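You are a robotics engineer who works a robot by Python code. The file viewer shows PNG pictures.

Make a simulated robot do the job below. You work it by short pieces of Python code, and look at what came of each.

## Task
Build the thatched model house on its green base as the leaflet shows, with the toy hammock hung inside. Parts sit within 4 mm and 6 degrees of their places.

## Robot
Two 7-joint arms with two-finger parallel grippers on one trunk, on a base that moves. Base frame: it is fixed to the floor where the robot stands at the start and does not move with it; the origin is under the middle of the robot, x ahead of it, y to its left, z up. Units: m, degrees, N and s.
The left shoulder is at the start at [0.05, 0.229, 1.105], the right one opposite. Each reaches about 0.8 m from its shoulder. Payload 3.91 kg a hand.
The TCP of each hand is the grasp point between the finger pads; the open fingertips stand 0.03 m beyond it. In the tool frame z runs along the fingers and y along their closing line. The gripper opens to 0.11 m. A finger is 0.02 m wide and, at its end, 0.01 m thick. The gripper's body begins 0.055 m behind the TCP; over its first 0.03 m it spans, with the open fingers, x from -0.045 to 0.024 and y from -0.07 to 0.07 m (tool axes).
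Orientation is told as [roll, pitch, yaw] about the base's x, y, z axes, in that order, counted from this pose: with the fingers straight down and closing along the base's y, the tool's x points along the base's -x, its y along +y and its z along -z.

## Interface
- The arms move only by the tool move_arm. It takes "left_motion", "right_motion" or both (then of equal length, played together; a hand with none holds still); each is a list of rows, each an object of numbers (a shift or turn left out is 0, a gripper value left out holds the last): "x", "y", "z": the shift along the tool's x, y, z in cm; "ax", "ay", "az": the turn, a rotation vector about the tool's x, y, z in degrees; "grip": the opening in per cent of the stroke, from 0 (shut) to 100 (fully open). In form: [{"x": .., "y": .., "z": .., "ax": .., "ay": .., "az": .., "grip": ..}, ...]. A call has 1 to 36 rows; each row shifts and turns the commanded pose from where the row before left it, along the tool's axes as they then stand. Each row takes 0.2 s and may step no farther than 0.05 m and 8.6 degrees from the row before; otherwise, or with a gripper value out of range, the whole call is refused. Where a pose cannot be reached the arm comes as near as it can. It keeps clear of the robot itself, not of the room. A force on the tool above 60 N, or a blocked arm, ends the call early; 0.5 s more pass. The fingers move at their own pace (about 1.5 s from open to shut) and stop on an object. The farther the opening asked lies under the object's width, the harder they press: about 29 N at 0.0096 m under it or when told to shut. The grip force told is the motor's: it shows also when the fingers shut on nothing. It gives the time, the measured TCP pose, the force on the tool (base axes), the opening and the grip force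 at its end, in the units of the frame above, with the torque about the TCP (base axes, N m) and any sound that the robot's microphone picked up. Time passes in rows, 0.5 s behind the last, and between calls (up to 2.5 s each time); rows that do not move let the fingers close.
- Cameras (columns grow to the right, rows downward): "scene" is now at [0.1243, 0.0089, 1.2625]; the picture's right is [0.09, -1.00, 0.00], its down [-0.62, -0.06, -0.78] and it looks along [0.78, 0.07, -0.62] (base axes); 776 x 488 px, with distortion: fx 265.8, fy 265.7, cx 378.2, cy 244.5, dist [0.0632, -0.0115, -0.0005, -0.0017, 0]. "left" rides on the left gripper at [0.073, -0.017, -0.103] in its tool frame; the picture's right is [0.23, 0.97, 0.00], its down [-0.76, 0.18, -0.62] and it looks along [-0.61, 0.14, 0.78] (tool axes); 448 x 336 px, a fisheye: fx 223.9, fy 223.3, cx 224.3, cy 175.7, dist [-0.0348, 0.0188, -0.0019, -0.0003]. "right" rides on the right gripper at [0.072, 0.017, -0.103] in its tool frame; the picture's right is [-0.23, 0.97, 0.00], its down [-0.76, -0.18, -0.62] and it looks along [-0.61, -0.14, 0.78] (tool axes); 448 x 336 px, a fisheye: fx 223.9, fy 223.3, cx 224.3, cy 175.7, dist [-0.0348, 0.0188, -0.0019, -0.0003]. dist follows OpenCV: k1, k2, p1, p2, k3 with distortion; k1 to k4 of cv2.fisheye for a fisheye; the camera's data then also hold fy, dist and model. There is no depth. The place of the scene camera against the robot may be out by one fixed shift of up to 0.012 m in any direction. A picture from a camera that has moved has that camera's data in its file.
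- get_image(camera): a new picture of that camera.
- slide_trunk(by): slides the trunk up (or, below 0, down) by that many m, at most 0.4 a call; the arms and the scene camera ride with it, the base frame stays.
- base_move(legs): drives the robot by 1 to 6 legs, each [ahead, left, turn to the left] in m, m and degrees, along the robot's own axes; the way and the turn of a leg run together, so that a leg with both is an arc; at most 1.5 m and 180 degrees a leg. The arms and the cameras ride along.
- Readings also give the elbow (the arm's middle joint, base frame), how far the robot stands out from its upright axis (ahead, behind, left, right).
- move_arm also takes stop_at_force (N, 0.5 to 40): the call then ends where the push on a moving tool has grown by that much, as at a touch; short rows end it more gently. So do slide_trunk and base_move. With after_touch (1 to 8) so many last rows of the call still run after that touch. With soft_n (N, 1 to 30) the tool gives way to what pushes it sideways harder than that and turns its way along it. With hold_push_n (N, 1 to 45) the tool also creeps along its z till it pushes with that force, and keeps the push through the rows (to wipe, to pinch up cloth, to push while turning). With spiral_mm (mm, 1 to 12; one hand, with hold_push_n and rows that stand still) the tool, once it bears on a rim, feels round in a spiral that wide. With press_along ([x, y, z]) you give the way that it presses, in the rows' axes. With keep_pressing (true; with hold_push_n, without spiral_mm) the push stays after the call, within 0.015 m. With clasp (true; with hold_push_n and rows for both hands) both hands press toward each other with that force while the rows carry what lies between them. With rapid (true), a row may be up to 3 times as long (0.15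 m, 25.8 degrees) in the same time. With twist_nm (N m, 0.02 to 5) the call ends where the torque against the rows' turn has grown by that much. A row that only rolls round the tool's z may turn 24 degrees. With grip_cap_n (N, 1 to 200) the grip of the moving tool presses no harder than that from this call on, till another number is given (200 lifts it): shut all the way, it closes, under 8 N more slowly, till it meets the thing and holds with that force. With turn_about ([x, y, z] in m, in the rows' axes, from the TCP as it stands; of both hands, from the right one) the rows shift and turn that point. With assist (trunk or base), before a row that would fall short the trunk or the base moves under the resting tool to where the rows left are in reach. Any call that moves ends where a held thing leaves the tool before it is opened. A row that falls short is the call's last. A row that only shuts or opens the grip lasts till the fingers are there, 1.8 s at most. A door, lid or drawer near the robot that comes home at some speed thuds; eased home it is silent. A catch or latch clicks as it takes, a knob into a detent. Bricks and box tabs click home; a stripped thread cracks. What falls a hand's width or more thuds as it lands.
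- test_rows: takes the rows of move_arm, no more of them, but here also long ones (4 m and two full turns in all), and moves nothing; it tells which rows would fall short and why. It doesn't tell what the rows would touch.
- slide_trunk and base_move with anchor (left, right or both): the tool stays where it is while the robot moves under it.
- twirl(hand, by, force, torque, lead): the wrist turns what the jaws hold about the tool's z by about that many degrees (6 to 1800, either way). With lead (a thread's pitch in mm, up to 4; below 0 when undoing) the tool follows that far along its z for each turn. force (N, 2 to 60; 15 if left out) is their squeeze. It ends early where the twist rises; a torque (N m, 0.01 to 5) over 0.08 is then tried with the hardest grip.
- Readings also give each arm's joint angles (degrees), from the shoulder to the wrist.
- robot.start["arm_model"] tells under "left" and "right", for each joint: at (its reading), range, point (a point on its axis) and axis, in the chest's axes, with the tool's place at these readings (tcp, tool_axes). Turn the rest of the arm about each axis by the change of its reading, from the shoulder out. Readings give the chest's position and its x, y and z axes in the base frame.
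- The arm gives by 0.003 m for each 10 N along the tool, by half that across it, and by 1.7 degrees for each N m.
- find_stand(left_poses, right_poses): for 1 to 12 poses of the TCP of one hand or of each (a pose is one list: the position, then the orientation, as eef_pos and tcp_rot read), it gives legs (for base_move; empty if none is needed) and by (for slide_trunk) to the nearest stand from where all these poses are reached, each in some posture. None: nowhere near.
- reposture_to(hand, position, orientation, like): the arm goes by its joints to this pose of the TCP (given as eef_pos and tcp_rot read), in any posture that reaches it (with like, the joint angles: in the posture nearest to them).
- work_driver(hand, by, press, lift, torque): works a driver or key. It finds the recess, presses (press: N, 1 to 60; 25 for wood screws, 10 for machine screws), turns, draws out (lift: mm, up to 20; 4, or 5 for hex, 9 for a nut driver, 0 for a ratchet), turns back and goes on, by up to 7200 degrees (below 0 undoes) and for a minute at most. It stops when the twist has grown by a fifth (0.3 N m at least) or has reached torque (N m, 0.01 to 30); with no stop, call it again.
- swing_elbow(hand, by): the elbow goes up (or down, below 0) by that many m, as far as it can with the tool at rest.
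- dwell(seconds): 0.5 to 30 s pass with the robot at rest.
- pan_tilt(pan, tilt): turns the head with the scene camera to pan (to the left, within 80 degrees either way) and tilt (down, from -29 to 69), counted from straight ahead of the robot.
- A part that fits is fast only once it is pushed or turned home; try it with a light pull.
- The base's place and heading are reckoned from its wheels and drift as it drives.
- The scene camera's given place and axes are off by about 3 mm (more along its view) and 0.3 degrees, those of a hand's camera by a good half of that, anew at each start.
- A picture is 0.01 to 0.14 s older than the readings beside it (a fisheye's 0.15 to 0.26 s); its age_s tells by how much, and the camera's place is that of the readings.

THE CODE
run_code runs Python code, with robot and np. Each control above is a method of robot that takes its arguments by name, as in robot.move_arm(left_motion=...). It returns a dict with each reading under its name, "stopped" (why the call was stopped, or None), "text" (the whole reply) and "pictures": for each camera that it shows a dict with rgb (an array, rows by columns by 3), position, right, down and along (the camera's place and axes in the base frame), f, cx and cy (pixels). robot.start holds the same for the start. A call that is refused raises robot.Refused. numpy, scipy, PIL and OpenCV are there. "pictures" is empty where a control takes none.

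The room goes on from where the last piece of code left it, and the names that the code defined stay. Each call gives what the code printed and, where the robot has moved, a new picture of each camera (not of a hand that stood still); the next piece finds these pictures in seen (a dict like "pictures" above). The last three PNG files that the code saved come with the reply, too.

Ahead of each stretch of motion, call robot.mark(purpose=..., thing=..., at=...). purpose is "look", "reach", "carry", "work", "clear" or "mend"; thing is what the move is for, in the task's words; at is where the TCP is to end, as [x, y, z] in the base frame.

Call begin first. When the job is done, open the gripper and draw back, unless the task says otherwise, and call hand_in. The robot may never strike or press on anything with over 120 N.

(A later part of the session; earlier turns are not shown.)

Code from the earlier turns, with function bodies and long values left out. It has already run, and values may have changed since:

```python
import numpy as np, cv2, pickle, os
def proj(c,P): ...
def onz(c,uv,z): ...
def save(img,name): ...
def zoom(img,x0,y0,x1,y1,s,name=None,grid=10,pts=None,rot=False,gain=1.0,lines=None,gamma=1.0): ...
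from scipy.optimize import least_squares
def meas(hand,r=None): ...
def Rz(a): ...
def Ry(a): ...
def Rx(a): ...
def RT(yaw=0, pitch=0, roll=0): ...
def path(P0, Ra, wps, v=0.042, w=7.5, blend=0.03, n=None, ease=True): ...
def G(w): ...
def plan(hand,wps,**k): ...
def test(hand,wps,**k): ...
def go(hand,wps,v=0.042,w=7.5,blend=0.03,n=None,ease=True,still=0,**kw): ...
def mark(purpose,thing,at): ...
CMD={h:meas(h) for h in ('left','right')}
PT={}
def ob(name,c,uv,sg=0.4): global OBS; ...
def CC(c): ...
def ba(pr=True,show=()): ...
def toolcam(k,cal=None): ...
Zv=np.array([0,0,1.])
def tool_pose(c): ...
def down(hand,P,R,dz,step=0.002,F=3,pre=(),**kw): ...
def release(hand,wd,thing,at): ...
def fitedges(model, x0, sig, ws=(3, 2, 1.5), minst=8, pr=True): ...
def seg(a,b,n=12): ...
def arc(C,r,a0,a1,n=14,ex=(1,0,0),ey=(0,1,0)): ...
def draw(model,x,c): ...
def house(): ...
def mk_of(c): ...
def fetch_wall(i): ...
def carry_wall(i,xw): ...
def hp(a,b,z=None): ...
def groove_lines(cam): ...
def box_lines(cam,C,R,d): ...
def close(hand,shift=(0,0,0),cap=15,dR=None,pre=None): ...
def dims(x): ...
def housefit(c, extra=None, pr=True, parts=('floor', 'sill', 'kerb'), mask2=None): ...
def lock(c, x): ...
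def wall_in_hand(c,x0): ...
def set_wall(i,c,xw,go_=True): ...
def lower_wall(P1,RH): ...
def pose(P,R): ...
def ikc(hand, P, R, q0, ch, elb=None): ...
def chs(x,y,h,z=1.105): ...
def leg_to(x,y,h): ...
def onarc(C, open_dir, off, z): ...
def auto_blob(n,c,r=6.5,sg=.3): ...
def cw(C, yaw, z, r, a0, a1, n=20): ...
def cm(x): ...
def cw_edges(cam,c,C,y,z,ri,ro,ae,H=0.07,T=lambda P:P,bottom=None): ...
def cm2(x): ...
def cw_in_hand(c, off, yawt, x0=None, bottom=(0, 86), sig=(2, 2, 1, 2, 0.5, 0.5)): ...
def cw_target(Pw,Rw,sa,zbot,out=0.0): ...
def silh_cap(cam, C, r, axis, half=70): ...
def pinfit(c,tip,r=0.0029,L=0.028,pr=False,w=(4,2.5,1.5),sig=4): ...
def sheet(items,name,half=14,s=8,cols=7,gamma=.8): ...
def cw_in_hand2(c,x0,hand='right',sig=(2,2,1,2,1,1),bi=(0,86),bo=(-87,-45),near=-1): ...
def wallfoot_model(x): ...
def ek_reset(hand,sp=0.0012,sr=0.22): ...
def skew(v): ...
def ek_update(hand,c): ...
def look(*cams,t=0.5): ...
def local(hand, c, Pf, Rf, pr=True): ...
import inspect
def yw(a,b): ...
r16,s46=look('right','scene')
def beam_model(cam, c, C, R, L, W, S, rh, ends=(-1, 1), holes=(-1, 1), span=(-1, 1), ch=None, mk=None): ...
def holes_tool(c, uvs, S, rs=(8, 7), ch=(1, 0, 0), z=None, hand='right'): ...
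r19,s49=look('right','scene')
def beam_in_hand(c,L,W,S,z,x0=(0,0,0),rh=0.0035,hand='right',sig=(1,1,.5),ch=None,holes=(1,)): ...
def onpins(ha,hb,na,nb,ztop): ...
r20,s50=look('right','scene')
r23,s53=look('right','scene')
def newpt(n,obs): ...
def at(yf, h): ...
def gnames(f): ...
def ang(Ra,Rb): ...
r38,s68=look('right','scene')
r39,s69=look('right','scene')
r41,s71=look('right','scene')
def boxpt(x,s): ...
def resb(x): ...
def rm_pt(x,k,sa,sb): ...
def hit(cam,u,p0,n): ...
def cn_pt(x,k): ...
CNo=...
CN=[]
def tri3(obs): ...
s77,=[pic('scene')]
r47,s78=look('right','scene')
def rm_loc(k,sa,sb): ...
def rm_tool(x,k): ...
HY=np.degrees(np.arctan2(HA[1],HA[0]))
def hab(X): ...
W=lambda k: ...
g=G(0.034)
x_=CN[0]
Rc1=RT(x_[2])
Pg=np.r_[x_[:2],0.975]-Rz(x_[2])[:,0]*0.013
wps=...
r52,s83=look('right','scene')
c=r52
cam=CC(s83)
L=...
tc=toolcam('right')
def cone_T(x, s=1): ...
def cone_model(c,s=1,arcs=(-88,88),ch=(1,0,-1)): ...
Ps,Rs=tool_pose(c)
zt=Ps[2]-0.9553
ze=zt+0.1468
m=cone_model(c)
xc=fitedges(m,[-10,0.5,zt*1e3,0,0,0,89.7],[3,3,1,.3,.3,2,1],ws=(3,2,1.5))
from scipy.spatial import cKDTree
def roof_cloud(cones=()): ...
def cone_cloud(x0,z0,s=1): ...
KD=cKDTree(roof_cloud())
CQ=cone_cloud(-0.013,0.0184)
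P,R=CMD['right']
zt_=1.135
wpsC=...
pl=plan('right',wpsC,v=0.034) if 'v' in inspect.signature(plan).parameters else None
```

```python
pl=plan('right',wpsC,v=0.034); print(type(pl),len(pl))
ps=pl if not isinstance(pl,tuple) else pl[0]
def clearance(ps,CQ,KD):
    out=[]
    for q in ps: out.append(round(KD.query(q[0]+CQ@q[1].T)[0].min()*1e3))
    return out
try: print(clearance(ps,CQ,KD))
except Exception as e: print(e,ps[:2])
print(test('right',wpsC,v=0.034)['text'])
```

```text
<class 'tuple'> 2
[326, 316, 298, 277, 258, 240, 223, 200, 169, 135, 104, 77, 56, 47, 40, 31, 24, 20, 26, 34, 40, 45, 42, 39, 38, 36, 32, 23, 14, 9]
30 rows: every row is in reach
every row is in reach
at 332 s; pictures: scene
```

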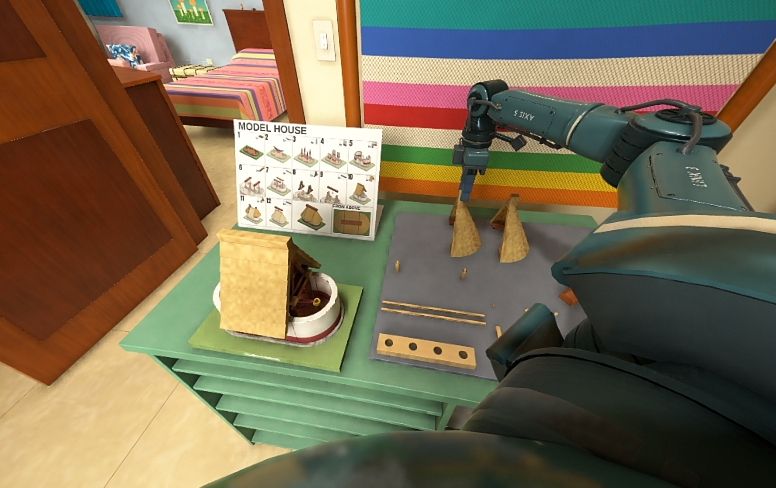

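```python
zt_=1.15
def mkC(P,R): return [(P+[-0.003,0.002,0.055],R,None),(np.array([0.76,0.13,1.115]),RT(130),None),(hp(-0.11,0.10,zt_),RT(168),None),(hp(0.0,0.092,zt_),RT(184),None),(hp(0.082,0.075,zt_),RT(216),None),(hp(0.112,0.03,zt_),RT(260),None),(hp(0.102,0.0,zt_-0.02),RT(HY+180),None),(hp(0.060+0.013+0.012,0,1.072),RT(HY+180),None)]
wpsC=mkC(P,R); print(clearance(plan('right',wpsC,v=0.034)[0],CQ,KD))
t_=test('right',wpsC,v=0.034)['text']; print(t_)
if t_.startswith('every row'):
    r=close('right',shift=(0.0014,-0.0003,-0.0003),cap=30)
    P,R=CMD['right']
    mark('carry','roof end',hp(0.073,0,1.05))
    r=go('right',mkC(P,R),v=0.034)
    r53,s84=look('right','scene')
    c=r53
    zoom(c['rgb'],60,0,400,230,4,'a.png',grid=10,gamma=.8)
    zoom(s84['rgb'],160,200,380,375,6,'b.png',grid=10);
```

```text
[326, 316, 299, 278, 259, 243, 227, 206, 178, 145, 114, 86, 64, 55, 49, 44, 36, 31, 33, 40, 44, 48, 48, 45, 43, 41, 38, 30, 23, 15, 12]
31 rows: every row is in reach
every row is in reach
t=332.7 right pos [0.9013 0.0283 0.9733] rot [0.0, 0.1, 94.1] d(mm) [ 1.3  0.3 -1.3] da 0.3 F [0.9, -0.6, 0.1] T [0.01, 0.01, 0.02] open 0.0171 gf 29.0 q [94.8, 75.2, -95.1, 64.8, -88.8, 90.2, 126.0] pic 170
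  | right joints allow a turn about the tool's z of: [40.0, -290.0] | stops so far: 1
t=339.4 right pos [0.5482 0.465  1.071 ] rot [0.0, 0.0, -88.0] d(mm) [ 1.7 -0.4 -1. ] da 0.1 F [0.5, 0.0, -0.7] T [-0.01, 0.02, 0.0] open 0.0171 gf 28.8 q [102.1, 10.9, -90.7, 62.1, -80.2, 96.9, 10.3] pic 170
  | right joints allow a turn about the tool's z of: [160.0, -180.0] | stops so far: 1
t=339.9 right pos [0.5485 0.465  1.0711] rot [0.0, 0.0, -88.1] d(mm) [ 2.  -0.4 -0.9] da 0.2 F [-0.9, -0.4, -0.6] T [-0.03, 0.01, 0.0] open 0.0171 gf 28.5 q [102.1, 10.9, -90.7, 62.0, -80.2, 97.0, 10.2] pic 170
  | stops so far: 1
at 340 s; pictures: scene, right, a.png, b.png
```

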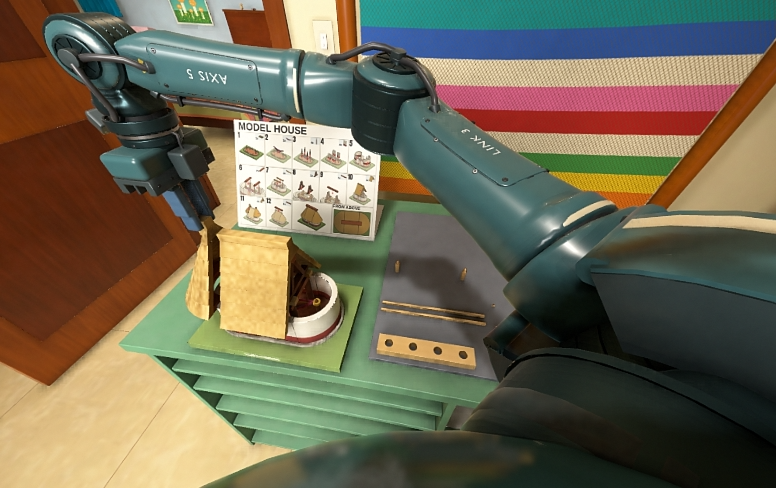

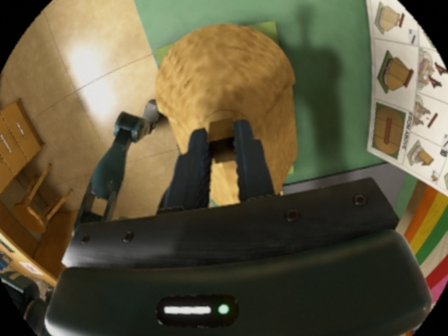

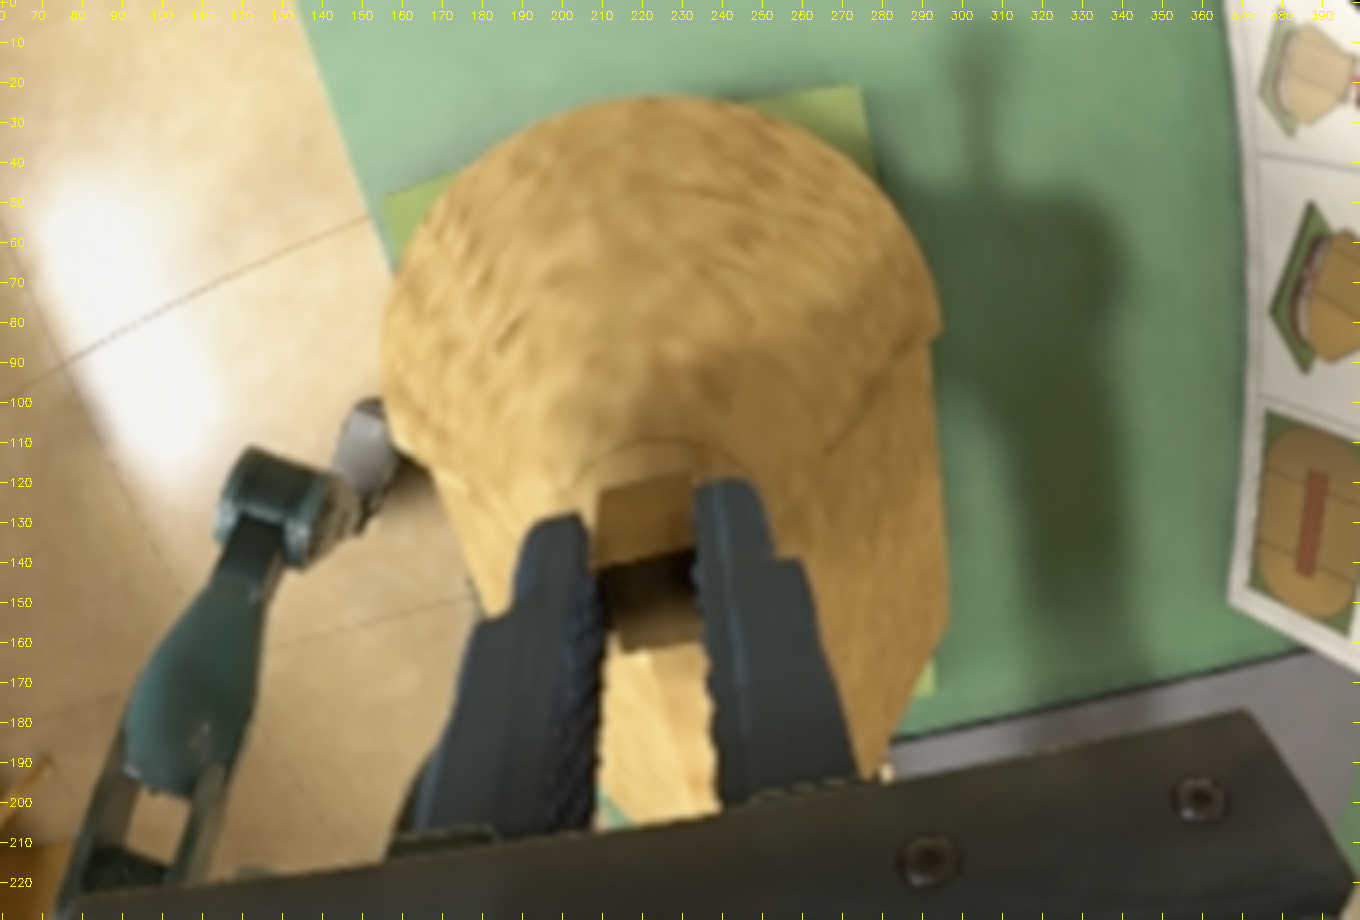

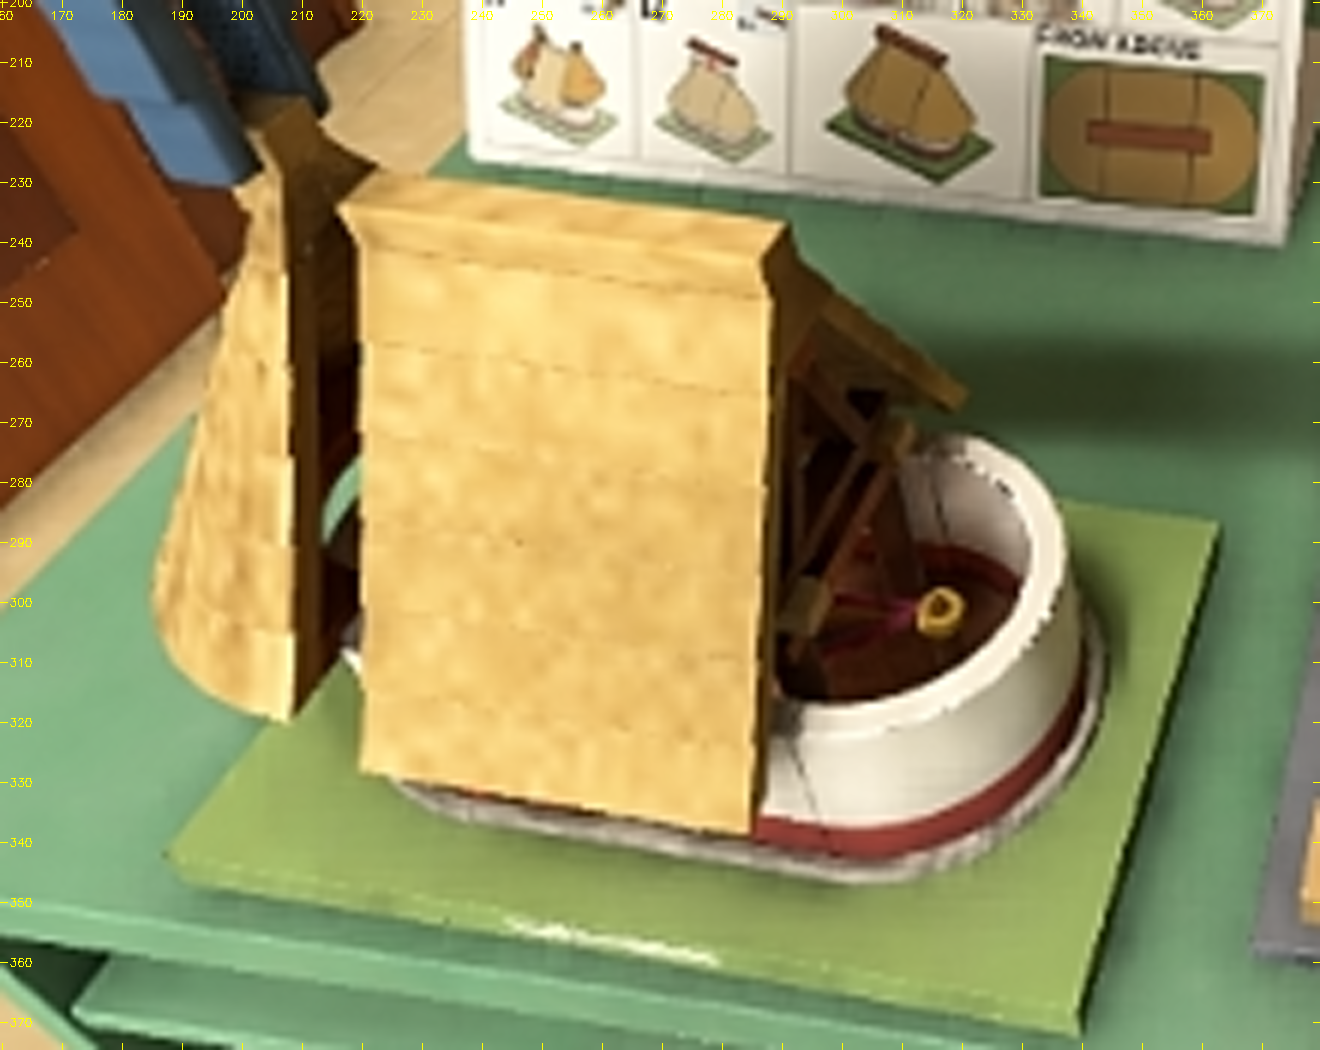

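```python
XL={'bNL':hp(.15,-.095,.82),'bFL':hp(.15,.095,.82)}
items=[]
for k,cs_ in (('bFL',[r53,r19,r20,r38,r39,r23]),('bNL',[r53,s84,s77,s46,s78,r41])):
    row=[]
    for cc in cs_:
        u=proj(CC(cc),XL[k])[0]; x0,y0=int(u[0])-8,int(u[1])-8; print(k,cc['id'],u.round(1))
        if x0<0 or y0<0: row.append(np.zeros((224,224,3),np.uint8)); continue
        row.append(zoom(cc['rgb'],x0,y0,x0+16,y0+16,14,None,grid=5,pts=[u]))
    items.append(np.hstack(row))
row=[]
for X in (PT['bFR'],W(('eave',-1,1)),W(('eave',1,1)),W(('top',1,-1))):
    u=proj(CC(c),X)[0]; x0,y0=int(u[0])-8,int(u[1])-8; print(u.round(1)); row.append(zoom(c['rgb'],x0,y0,x0+16,y0+16,14,None,grid=5,pts=[u]))
row+=[np.zeros_like(row[0])]*2; items.append(np.hstack(row))
save(np.vstack(items),'a.png')
def cone_model2(c,s=1,arcs=((-88,-60),(-48,15),(20,88)),flat=True,ch=(1,-0.7,-0.3)):
    mk=mk_of(c)
    def m(x):
        T_,_=cone_T(x,s); o=dict(mask=mk,ch=ch); im=c['rgb']; rr=.0893
        out=[(tc,im,T_(arc([0,0,.1468],rr,a0,a1,int((a1-a0)/3))),o) for a0,a1 in arcs]
        out.append((tc,im,T_(seg([0,-.007,0],[0,.007,0],8)),dict(mask=mk,wt=1.5)))
        out.append((tc,im,T_(seg([.018,-.007,0],[.018,.007,0],8)),dict(mask=mk,wt=1.5)))
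        return out
    return m
m=cone_model2(c,arcs=((-55,88),)); xc=fitedges(m,[-13,0,18.6,0,0,0.3],[2,.4,.7,.6,.6,.5],ws=(2.5,2,1.5))
zoom(c['rgb'],140,10,310,175,7,'b.png',grid=10,lines=draw(m,xc,c),gamma=.8);
```

```text
bFL 172 [274.2  20.6]
bFL 103 [108.9  44.1]
bFL 105 [100.7  44.7]
bFL 141 [313.6 128.4]
bFL 143 [309.1 139.3]
bFL 111 [55.6 75.8]
bNL 172 [153.7  49.2]
bNL 173 [185.6 341.9]
bNL 159 [ 59.6 453.1]
bNL 98 [ 60.4 453.2]
bNL 161 [185.3 341. ]
bNL 147 [365.3  -1.2]
[293.  172.7]
[297.4 155.7]
[291.4  84.9]
[219. 159.]
fit [-13.61  -0.01  19.14  -0.19   0.32   0.43] +- [0.26 0.39 0.43 0.15 0.11 0.45] res [(46, -0.0), (6, 0.2), (6, -0.1)]
at 340 s; pictures: a.png, b.png
```

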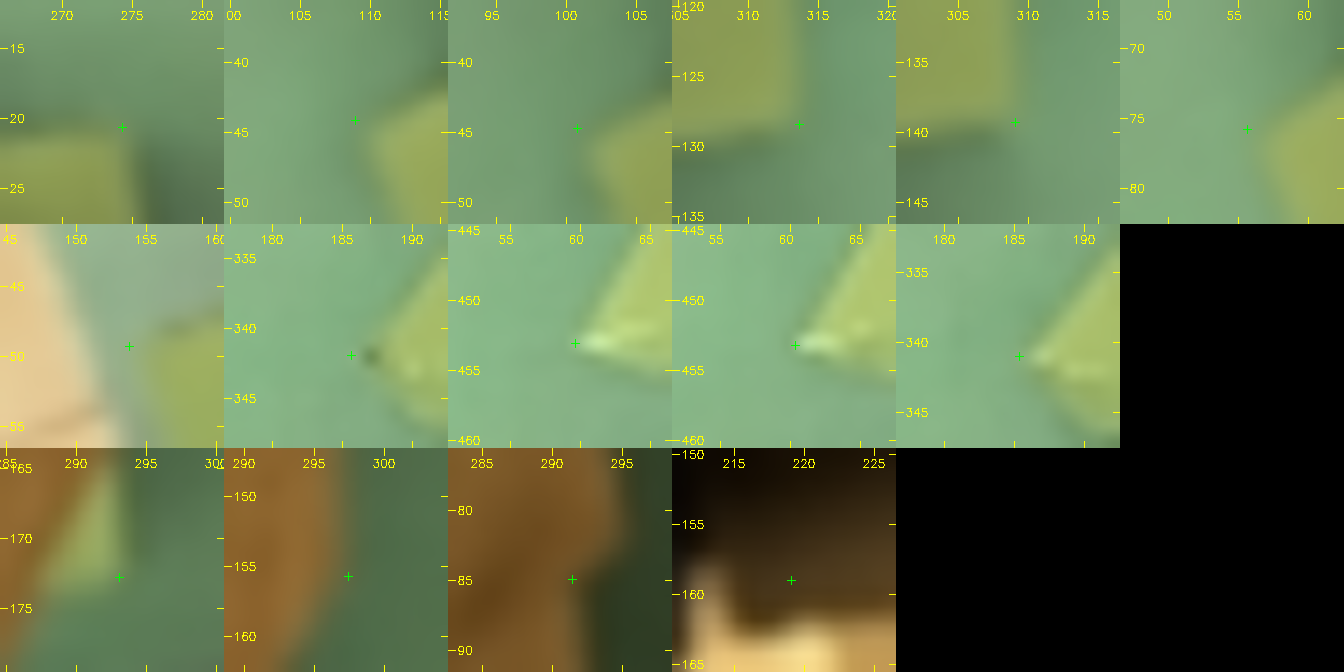

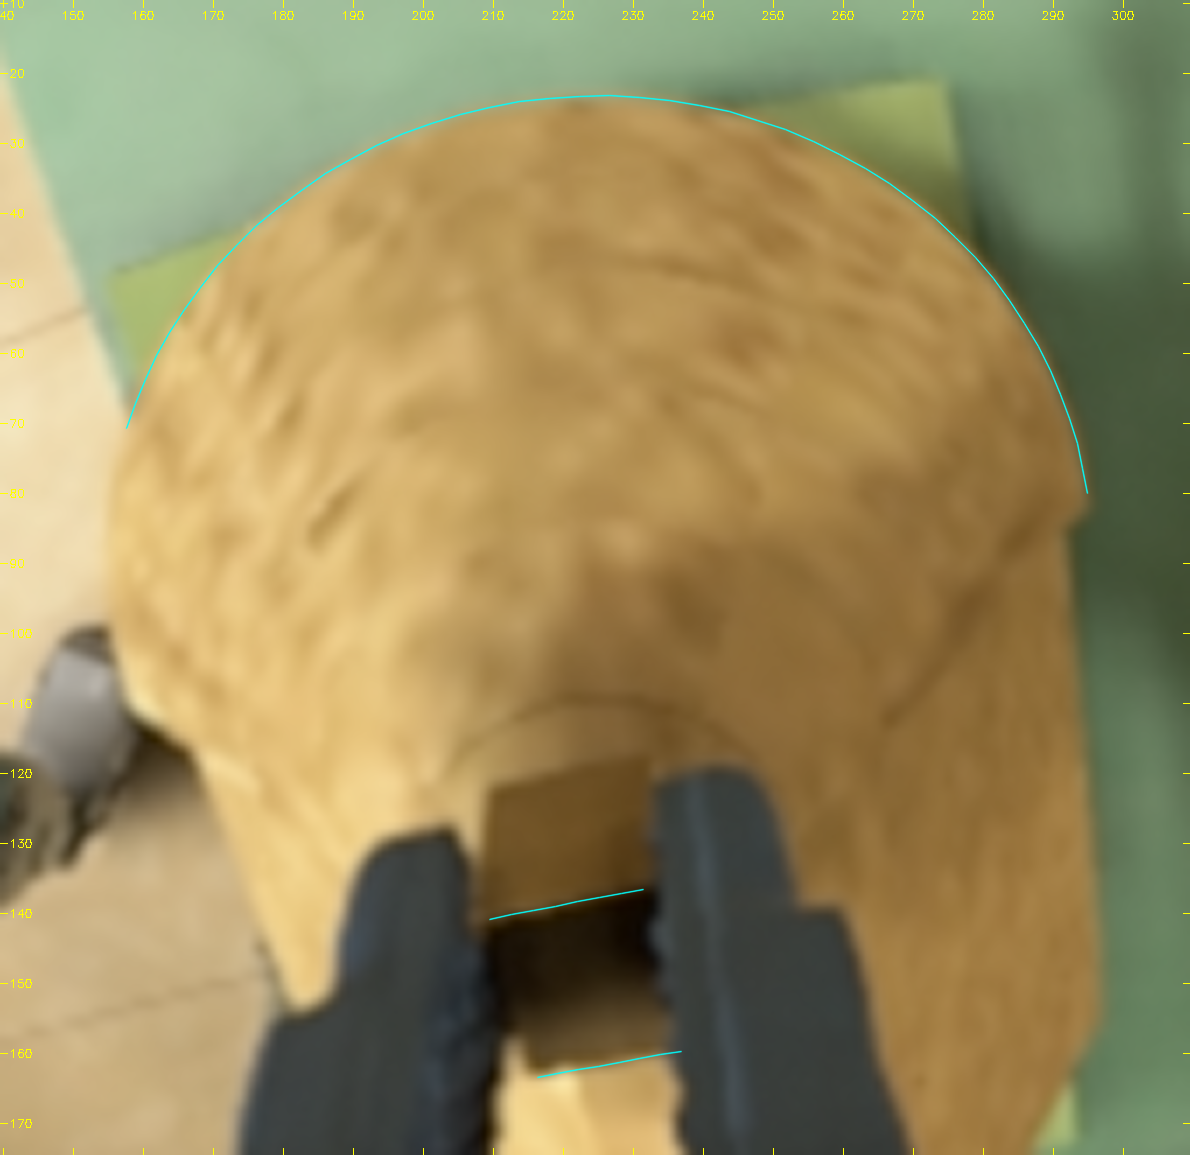

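```python
newpt('bFL',[(r53,(274.6,20.6),.4),(r19,(109.6,45.0),.5),(r20,(101.3,45.4),.5),(r38,(313.6,128.7),.5),(r39,(309.2,139.4),.5),(r23,(56.2,76.5),.6)])
newpt('bNL',[(r53,(154.3,49.0),.6),(s84,(186.0,341.9),.6),(s77,(59.9,453.1),.7),(s78,(185.6,341.1),.6)])
ob('bFR',c,(293.4,172.7),.4); auto_blob('ft1',s84,r=7); ob('bNR',s84,(338.3,367.8),.5); ob('bFR',s84,(362.8,286.4),.5)
ba(pr=False); HC,HA,HB=house(); HY=np.degrees(np.arctan2(HA[1],HA[0]))
print([hab(PT[k]) for k in('bFL','bNL','bFR','bNR')])
Ps,Rs=tool_pose(c); T_,Rc_=cone_T(xc,1); print('tab',hab(Ps+Rs@T_([0,0,0])),'foot',hab(Ps+Rs@T_([0,-.0893,.1468])),hab(Ps+Rs@T_([0,.0893,.1468])))
cam=CC(s84); Wc=lambda p:Ps+T_(p)@Rs.T
L=[proj(cam,Wc(seg([0,-.009,.0135],[0,-.0893,.1468]))),proj(cam,Wc(arc([0,0,.1468],.0893,-90,0,20))),proj(cam,Wc(np.array([[0,-.009,.0135],[0,-.009,0],[0,.009,0],[0,.009,.0135],[0,.02,.031]])))]
L+=[proj(cam,seg(W(('junc',1,-1)),W(('eave',1,-1))))]
zoom(s84['rgb'],175,205,245,335,9,'a.png',grid=10,lines=L);
```

```text
ft1 173 [ 0.3 -0.2] 4.0
[array([149.4,  94.2, 821.1]), array([150. , -95. , 819.4]), array([-150.1,   95. ,  818.8]), array([-149.6,  -94.9,  820.1])]
tab [  70.4   -0.4 1052.2] foot [ 71.9 -89.4 905.2] [ 69.4  89.2 905.6]
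at 340 s; pictures: a.png
```

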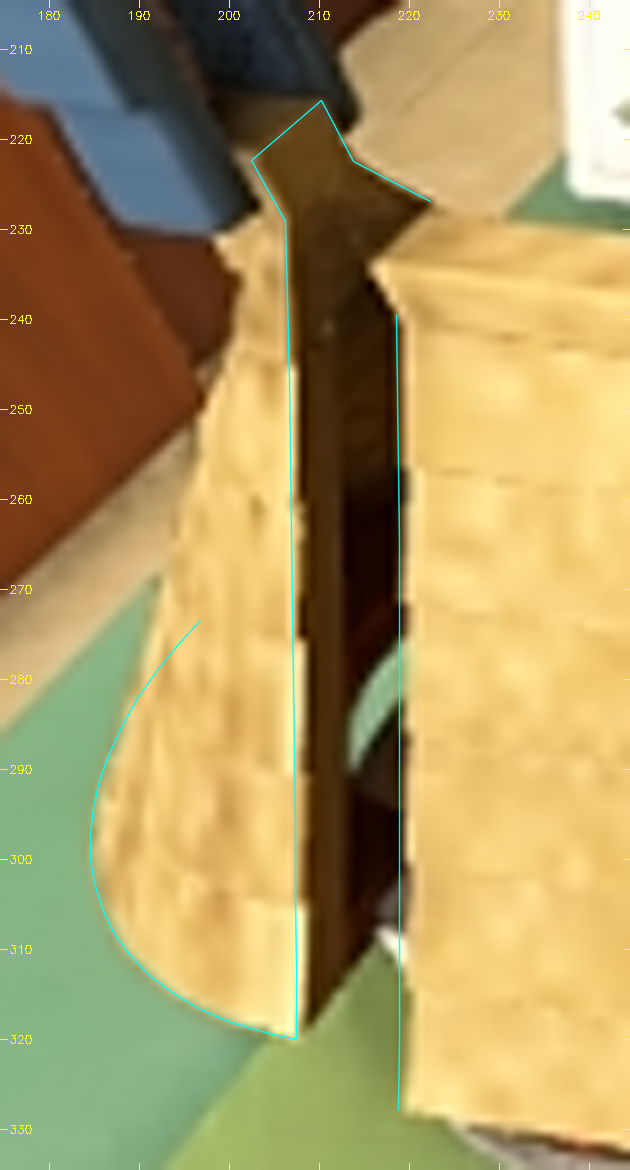

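```python
def cone_target(xc,s,sa,z,a0=0.0606,b0=0.0):
    T_,Rc_=cone_T(xc,s); Rw_=RT(HY+(180 if sa>0 else 0)); Rf=Rw_@Rc_.T
    return hp(sa*a0,b0,z)-Rf@T_([0,0,0]),Rf
xq=xc.copy(); xq[5]*=0.6; xq[3]*=0.6
Pf,Rf=cone_target(xq,1,1,1.031+0.0125)
P,R=local('right',c,Pf,Rf); P0=CMD['right'][0]
r=down('right',P,R,0.021,step=0.003,F=3,pre=[(P*.55+P0*.45+0.001*Zv,R,None),(P*.9+P0*.1+0.001*Zv,R,None),(P,R,None)])
r54,s85=look('right','scene')
zoom(r54['rgb'],100,0,340,210,5,'a.png',grid=10,gamma=.8)
zoom(s85['rgb'],175,205,305,355,8,'b.png',grid=10);
```

```text
move by [ 0.6 -9.8 -8.7] turn [-0.09  0.03  0.63]
t=342.4 right pos [0.5469 0.4546 1.049 ] rot [0.2, 0.0, -87.1] d(mm) [0. 0. 0.] da 0.0 F [-0.5, 0.2, 0.8] T [0.01, 0.01, 0.01] open 0.0171 gf 29.0 q [100.3, 13.7, -91.4, 67.3, -81.2, 94.8, 11.6] pic 172
STOPPED stopped in row 10 (right hand): the force on the tool changed by as much as was asked; the commanded pose now lies on the row's line, as far along as the tool got
  | right joints allow a turn about the tool's z of: [160.0, -180.0] | stops so far: 1 | stopped in row 10 (right hand): the force on the tool changed by as much as was asked; the commanded pose now lies on the row's line, as far along as the tool got
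t=342.9 right pos [0.5469 0.4546 1.049 ] rot [0.2, -0.1, -87.1] d(mm) [-0.3 -0.9  0. ] da 0.3 F [-0.7, 0.1, 0.4] T [-0.02, -0.02, -0.02] open 0.0171 gf 29.2 q [100.3, 13.7, -91.4, 67.3, -81.2, 94.8, 11.6] pic 172
  | stops so far: 1
at 343 s; pictures: scene, right, a.png, b.png
```

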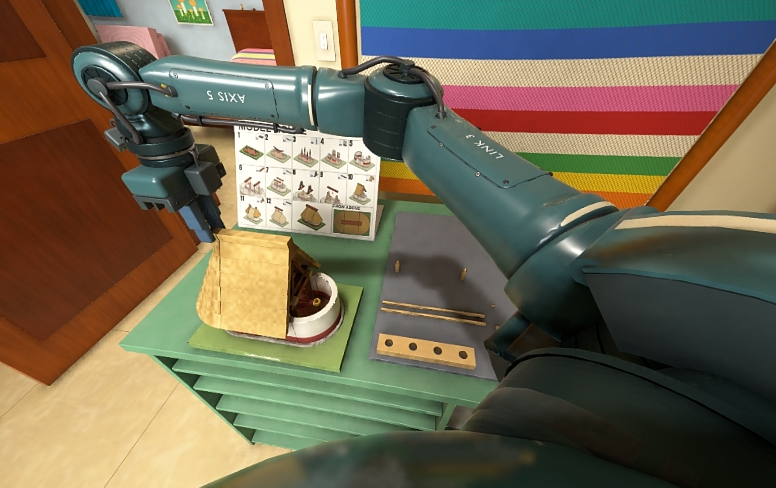

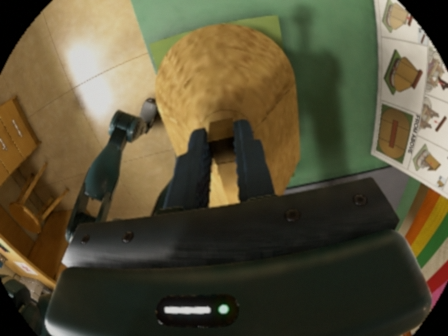

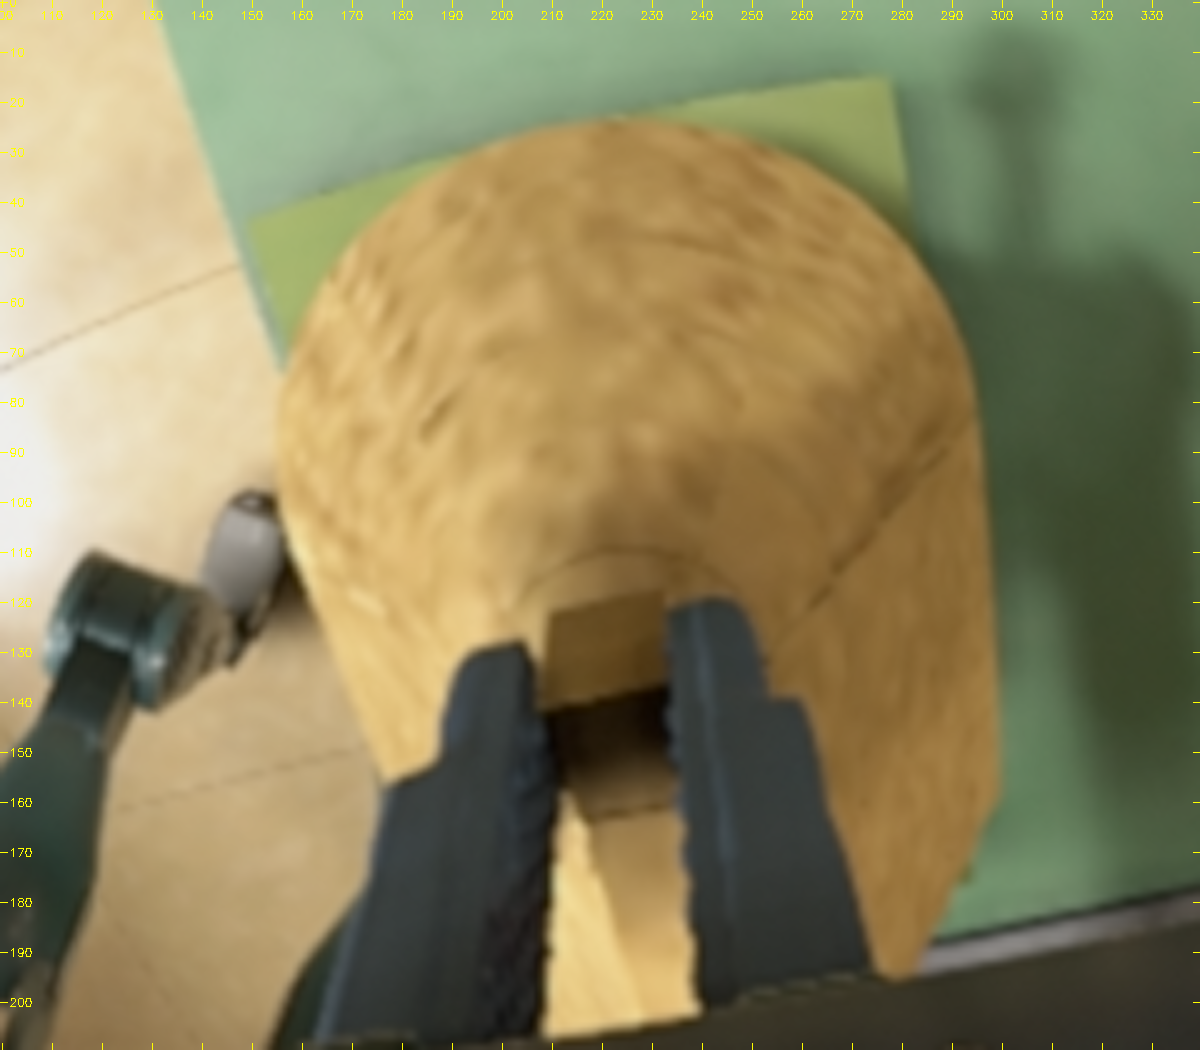

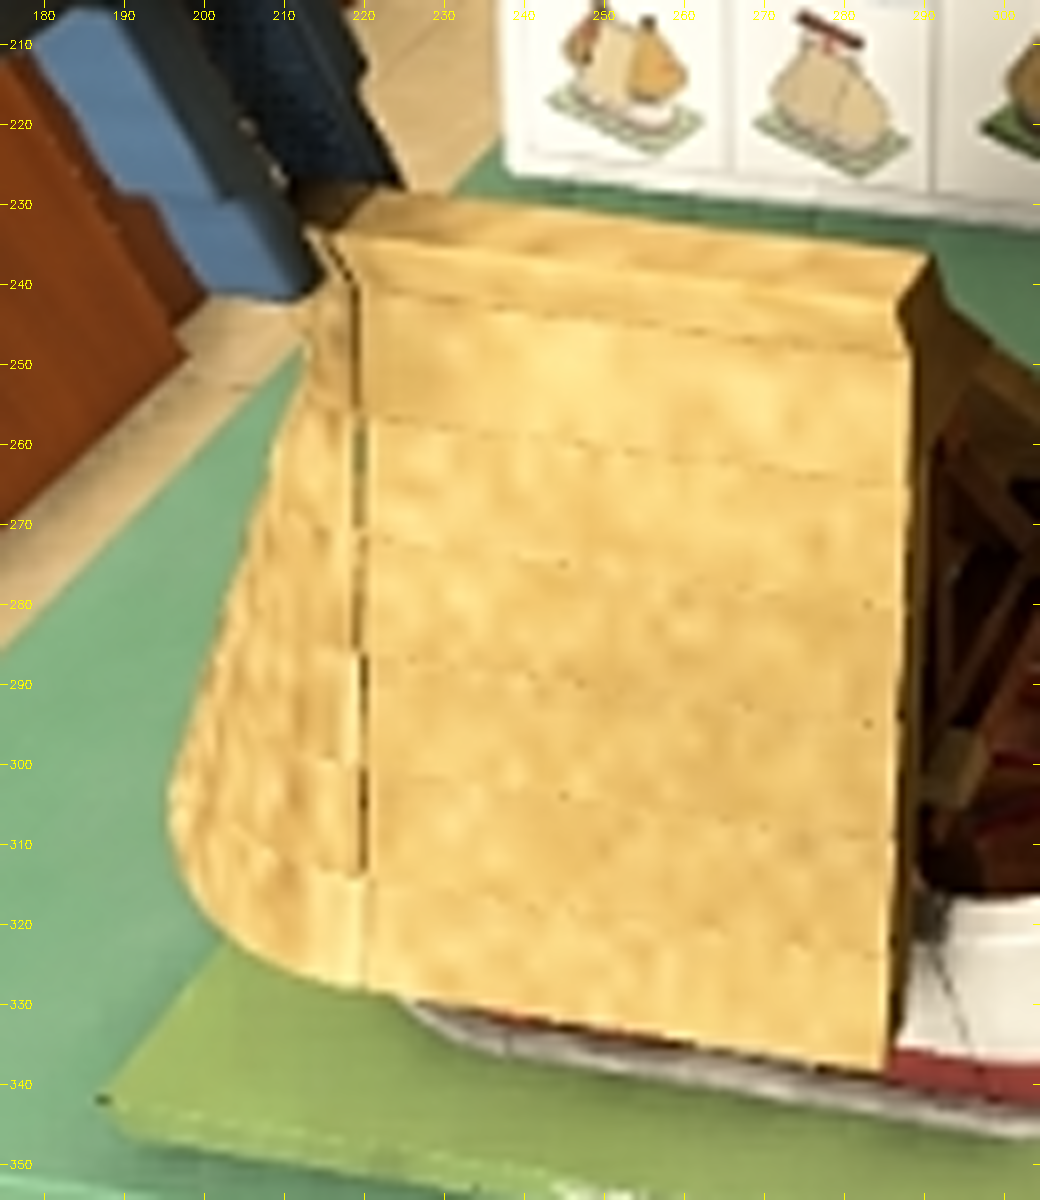

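```python
import inspect
c2=CN[1]; ea=np.array([np.cos(np.radians(c2[2])),np.sin(np.radians(c2[2])),0])
Pg=np.array([c2[0],c2[1],0.975])-0.013*ea; Rg=RT(c2[2]+180)
P0,R0=CMD['right']
wps=[(P0+Zv*0.055,R0,None),(np.r_[0.66,0.27,1.10],Rg,G(0.034)),(Pg+Zv*0.06,Rg,None),(Pg,Rg,None)]
print(Pg); print(test('right',wps)['text'][:600]); print(len(plan('right',wps)[0]))
```

```text
[ 0.9068 -0.0959  0.975 ]
21 rows: every row is in reach
every row is in reach
21
at 343 s; pictures: scene
```

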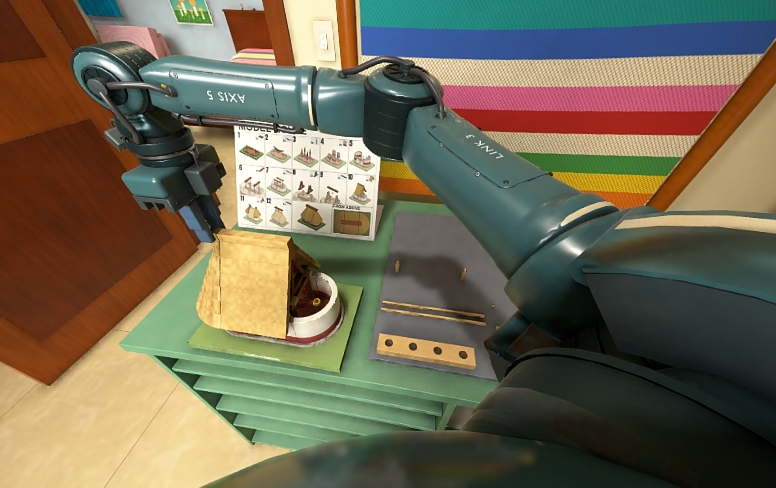

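```python
r=release('right',0.032,'roof end',P0+Zv*0.055)
mark('reach','second roof end',Pg)
r=go('right',wps)
cr,cs=look('right','scene')
save(cr['rgb'],'r55.png') if False else None
print(meas('right',r))
zoom(cr['rgb'],0,0,448,336,2.2,'r55.png',grid=0) if True else None
```

```text
t=348.1 right pos [ 0.9086 -0.0957  0.9748] rot [-0.2, -0.1, -86.2] d(mm) [ 1.8  0.2 -0.2] da 87.2 F [0.5, -0.3, -0.4] T [-0.02, 0.01, -0.01] open 0.034 gf 0.1 q [90.3, 87.3, -88.9, 62.2, -90.6, 91.3, -68.3] pic 174
  | right joints allow a turn about the tool's z of: [240.0, -100.0] | stops so far: 1
t=348.6 right pos [ 0.9086 -0.0957  0.9748] rot [-0.2, -0.1, -86.2] d(mm) [ 1.8  0.2 -0.2] da 87.2 F [-0.7, 0.2, 0.8] T [0.0, -0.03, -0.03] open 0.034 gf 0.1 q [90.2, 87.3, -88.9, 62.2, -90.5, 91.2, -68.3] pic 174
  | stops so far: 1
(array([ 0.9086, -0.0957,  0.9748]), array([[ 0.9935,  0.1136, -0.006 ],
       [ 0.1136, -0.9935, -0.0013],
       [-0.0061,  0.0006, -1.    ]]))
at 349 s; pictures: scene, right, r55.png
```

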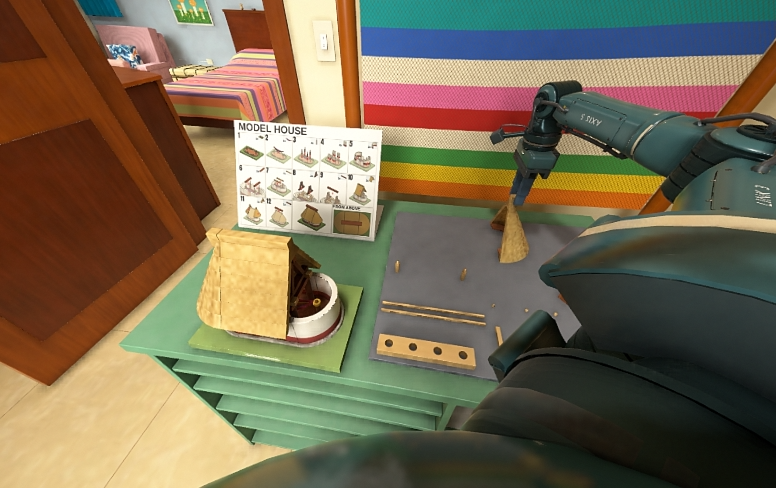

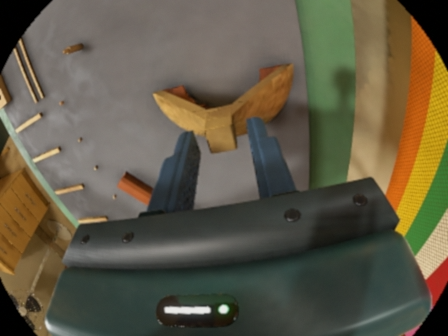

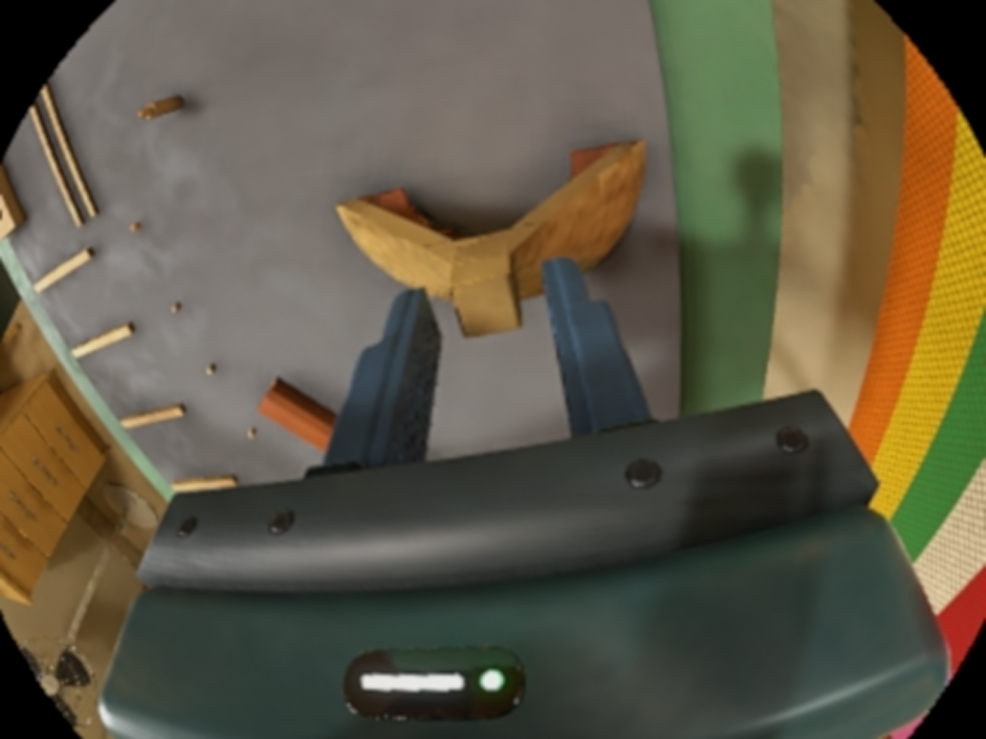

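```python
R0=np.diag([-1.,1.,-1.])
print(RT(0),meas('right',r),CMD['right'])
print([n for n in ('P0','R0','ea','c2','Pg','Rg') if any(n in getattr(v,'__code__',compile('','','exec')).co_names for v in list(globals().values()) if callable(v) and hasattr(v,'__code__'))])
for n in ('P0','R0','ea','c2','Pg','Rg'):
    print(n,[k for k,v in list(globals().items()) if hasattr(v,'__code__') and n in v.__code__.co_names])
cr,cs=look('right','scene',t=0.5) if False else (cr,cs)
print(tool_pose(cr))
zoom(cr['rgb'],140,50,310,170,6,'z.png',grid=10)
```

```text
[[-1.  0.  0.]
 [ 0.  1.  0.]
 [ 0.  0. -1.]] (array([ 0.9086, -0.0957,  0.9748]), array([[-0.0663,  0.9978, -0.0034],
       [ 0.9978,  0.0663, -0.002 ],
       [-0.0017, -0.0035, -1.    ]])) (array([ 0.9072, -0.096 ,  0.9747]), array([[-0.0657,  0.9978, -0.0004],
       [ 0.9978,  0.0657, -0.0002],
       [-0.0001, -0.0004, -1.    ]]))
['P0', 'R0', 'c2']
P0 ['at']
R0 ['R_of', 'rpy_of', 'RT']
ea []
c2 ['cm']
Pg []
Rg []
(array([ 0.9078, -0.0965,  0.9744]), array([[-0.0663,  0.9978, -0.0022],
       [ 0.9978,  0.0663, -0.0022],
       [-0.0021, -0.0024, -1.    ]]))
at 349 s; pictures: z.png
```

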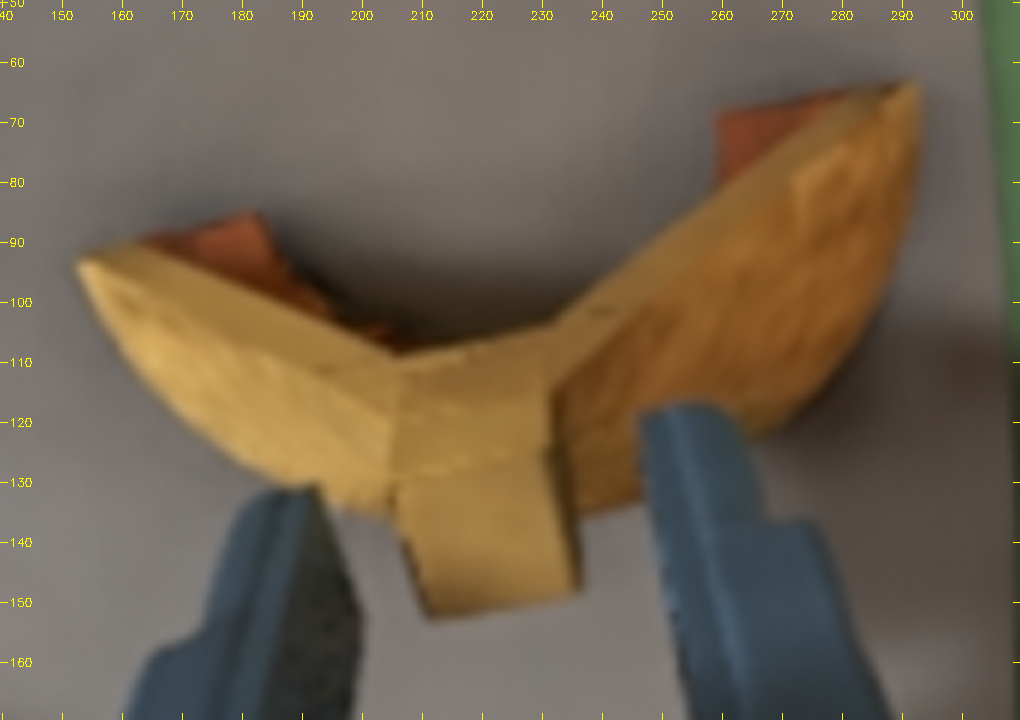

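```python
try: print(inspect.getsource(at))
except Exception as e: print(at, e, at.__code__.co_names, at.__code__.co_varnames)
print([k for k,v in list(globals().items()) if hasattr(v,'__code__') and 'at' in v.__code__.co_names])
Pt,Rt=tool_pose(cr)
for uv in [(205.3,129.5),(231.5,124.7),(210.7,152.8),(236.8,148.2)]:
    X=onz(cr,uv,0.9553)[0]; print(uv,X.round(4),(Rt.T@(X-Pt)*1e3).round(1))
for uv in [(152.7,93),(293,63.3)]:
    X=onz(cr,uv,0.8085)[0]; print(uv,X.round(4),(Rt.T@(X-Pt)*1e3).round(1))
print(xc)
```

```text
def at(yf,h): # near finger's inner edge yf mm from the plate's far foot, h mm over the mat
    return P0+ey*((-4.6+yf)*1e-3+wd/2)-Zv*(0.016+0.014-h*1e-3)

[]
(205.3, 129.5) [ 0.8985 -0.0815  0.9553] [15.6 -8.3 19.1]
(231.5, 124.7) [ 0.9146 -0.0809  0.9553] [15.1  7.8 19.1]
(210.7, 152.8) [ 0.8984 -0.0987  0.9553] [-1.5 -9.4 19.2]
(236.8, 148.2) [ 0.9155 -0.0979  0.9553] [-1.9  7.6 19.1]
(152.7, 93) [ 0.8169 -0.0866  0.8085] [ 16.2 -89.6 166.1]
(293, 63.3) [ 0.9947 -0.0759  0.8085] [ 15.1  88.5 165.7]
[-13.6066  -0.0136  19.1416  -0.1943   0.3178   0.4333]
at 349 s; pictures: none, as the robot has not moved
```

```python
mark('reach','second roof end',CMD['right'][0]+CMD['right'][1]@np.array([0.002,-0.0005,0]))
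r=close('right',(0.002,-0.0005,0),cap=30)
Rh=RT(HY+180); Ph=hp(-(0.060+0.013+0.012),0,1.072)
Pc_,Rc__=CMD['right']
wps=[(Pc_+Zv*0.065,Rc__,None),(np.r_[0.66,0.19,1.085],Rh,None),(Ph,Rh,None)]
print(Ph,test('right',wps)['text'][:300])
for q in plan('right',wps)[0]: print(q[0].round(3),hab(q[0]))
```

```text
t=349.4 right pos [ 0.9068 -0.0946  0.9748] rot [-0.1, -0.1, -86.2] d(mm) [ 0.3 -0.6  0.1] da 0.1 F [0.2, -0.8, 0.7] T [-0.01, -0.01, 0.01] open 0.0171 gf 29.2 q [90.2, 87.2, -88.8, 62.6, -90.6, 91.2, -67.9] pic 176
  | right joints allow a turn about the tool's z of: [240.0, -100.0] | stops so far: 1
16 rows: every row is in reach
[0.5529 0.2956 1.072 ] every row is in reach
[ 0.907 -0.094  0.997] [-487.3  339.1  997.1]
[ 0.902 -0.089  1.032] [-482.5  335.2 1032.1]
[ 0.881 -0.065  1.044] [-457.5  315.1 1044.3]
[ 0.855 -0.035  1.049] [-426.2  289.8 1049.2]
[ 0.829 -0.004  1.054] [-394.8  264.5 1054. ]
[0.802 0.026 1.059] [-363.4  239.2 1058.9]
[0.776 0.057 1.064] [-332.   214.  1063.7]
[0.749 0.087 1.069] [-300.6  188.7 1068.6]
[0.723 0.117 1.073] [-269.2  163.4 1073.4]
[0.697 0.148 1.078] [-237.8  138.1 1078.3]
[0.67  0.178 1.083] [-206.5  112.7 1082.8]
[0.642 0.208 1.083] [-176.2   86.  1082.8]
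[0.613 0.236 1.079] [-146.8   58.3 1079.3]
[0.585 0.264 1.076] [-117.4   30.5 1075.8]
[0.563 0.286 1.073] [ -95.3    9.7 1073.2]
[0.553 0.296 1.072] [ -85.    0. 1072.]
at 349 s; pictures: scene, right
```

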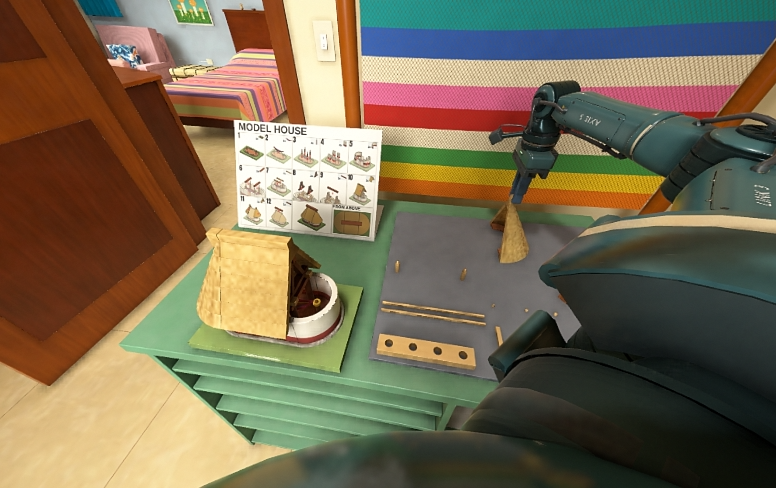

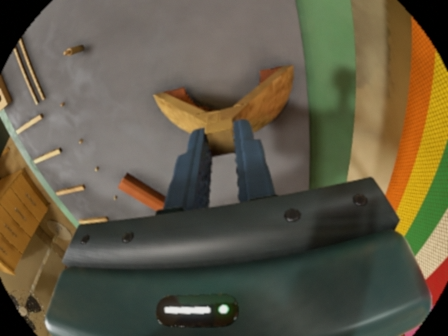

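```python
mark('carry','second roof end',Ph)
r=go('right',wps)
cr,cs=look('right','scene')
r56,s87=cr,cs
zoom(cr['rgb'],100,0,350,190,4,'z.png',grid=10)
zoom(cs['rgb'],180,190,380,380,5,'z2.png',grid=10)
```

```text
t=353.1 right pos [0.5528 0.2956 1.0707] rot [0.2, 0.0, -88.0] d(mm) [-0.1  0.  -1.3] da 0.2 F [0.2, 0.3, -0.9] T [0.01, 0.02, 0.02] open 0.0171 gf 28.8 q [98.6, 41.8, -81.9, 107.3, -79.7, 101.3, 25.3] pic 176
  | right joints allow a turn about the tool's z of: [150.0, -190.0] | stops so far: 1
t=353.6 right pos [0.5526 0.2954 1.0704] rot [0.1, 0.0, -87.8] d(mm) [-0.3 -0.2 -1.6] da 0.1 F [-0.1, -0.2, -0.3] T [0.03, 0.02, 0.01] open 0.0171 gf 29.1 q [98.6, 41.9, -81.9, 107.4, -79.7, 101.2, 25.4] pic 176
  | stops so far: 1
at 354 s; pictures: scene, right, z.png, z2.png
```

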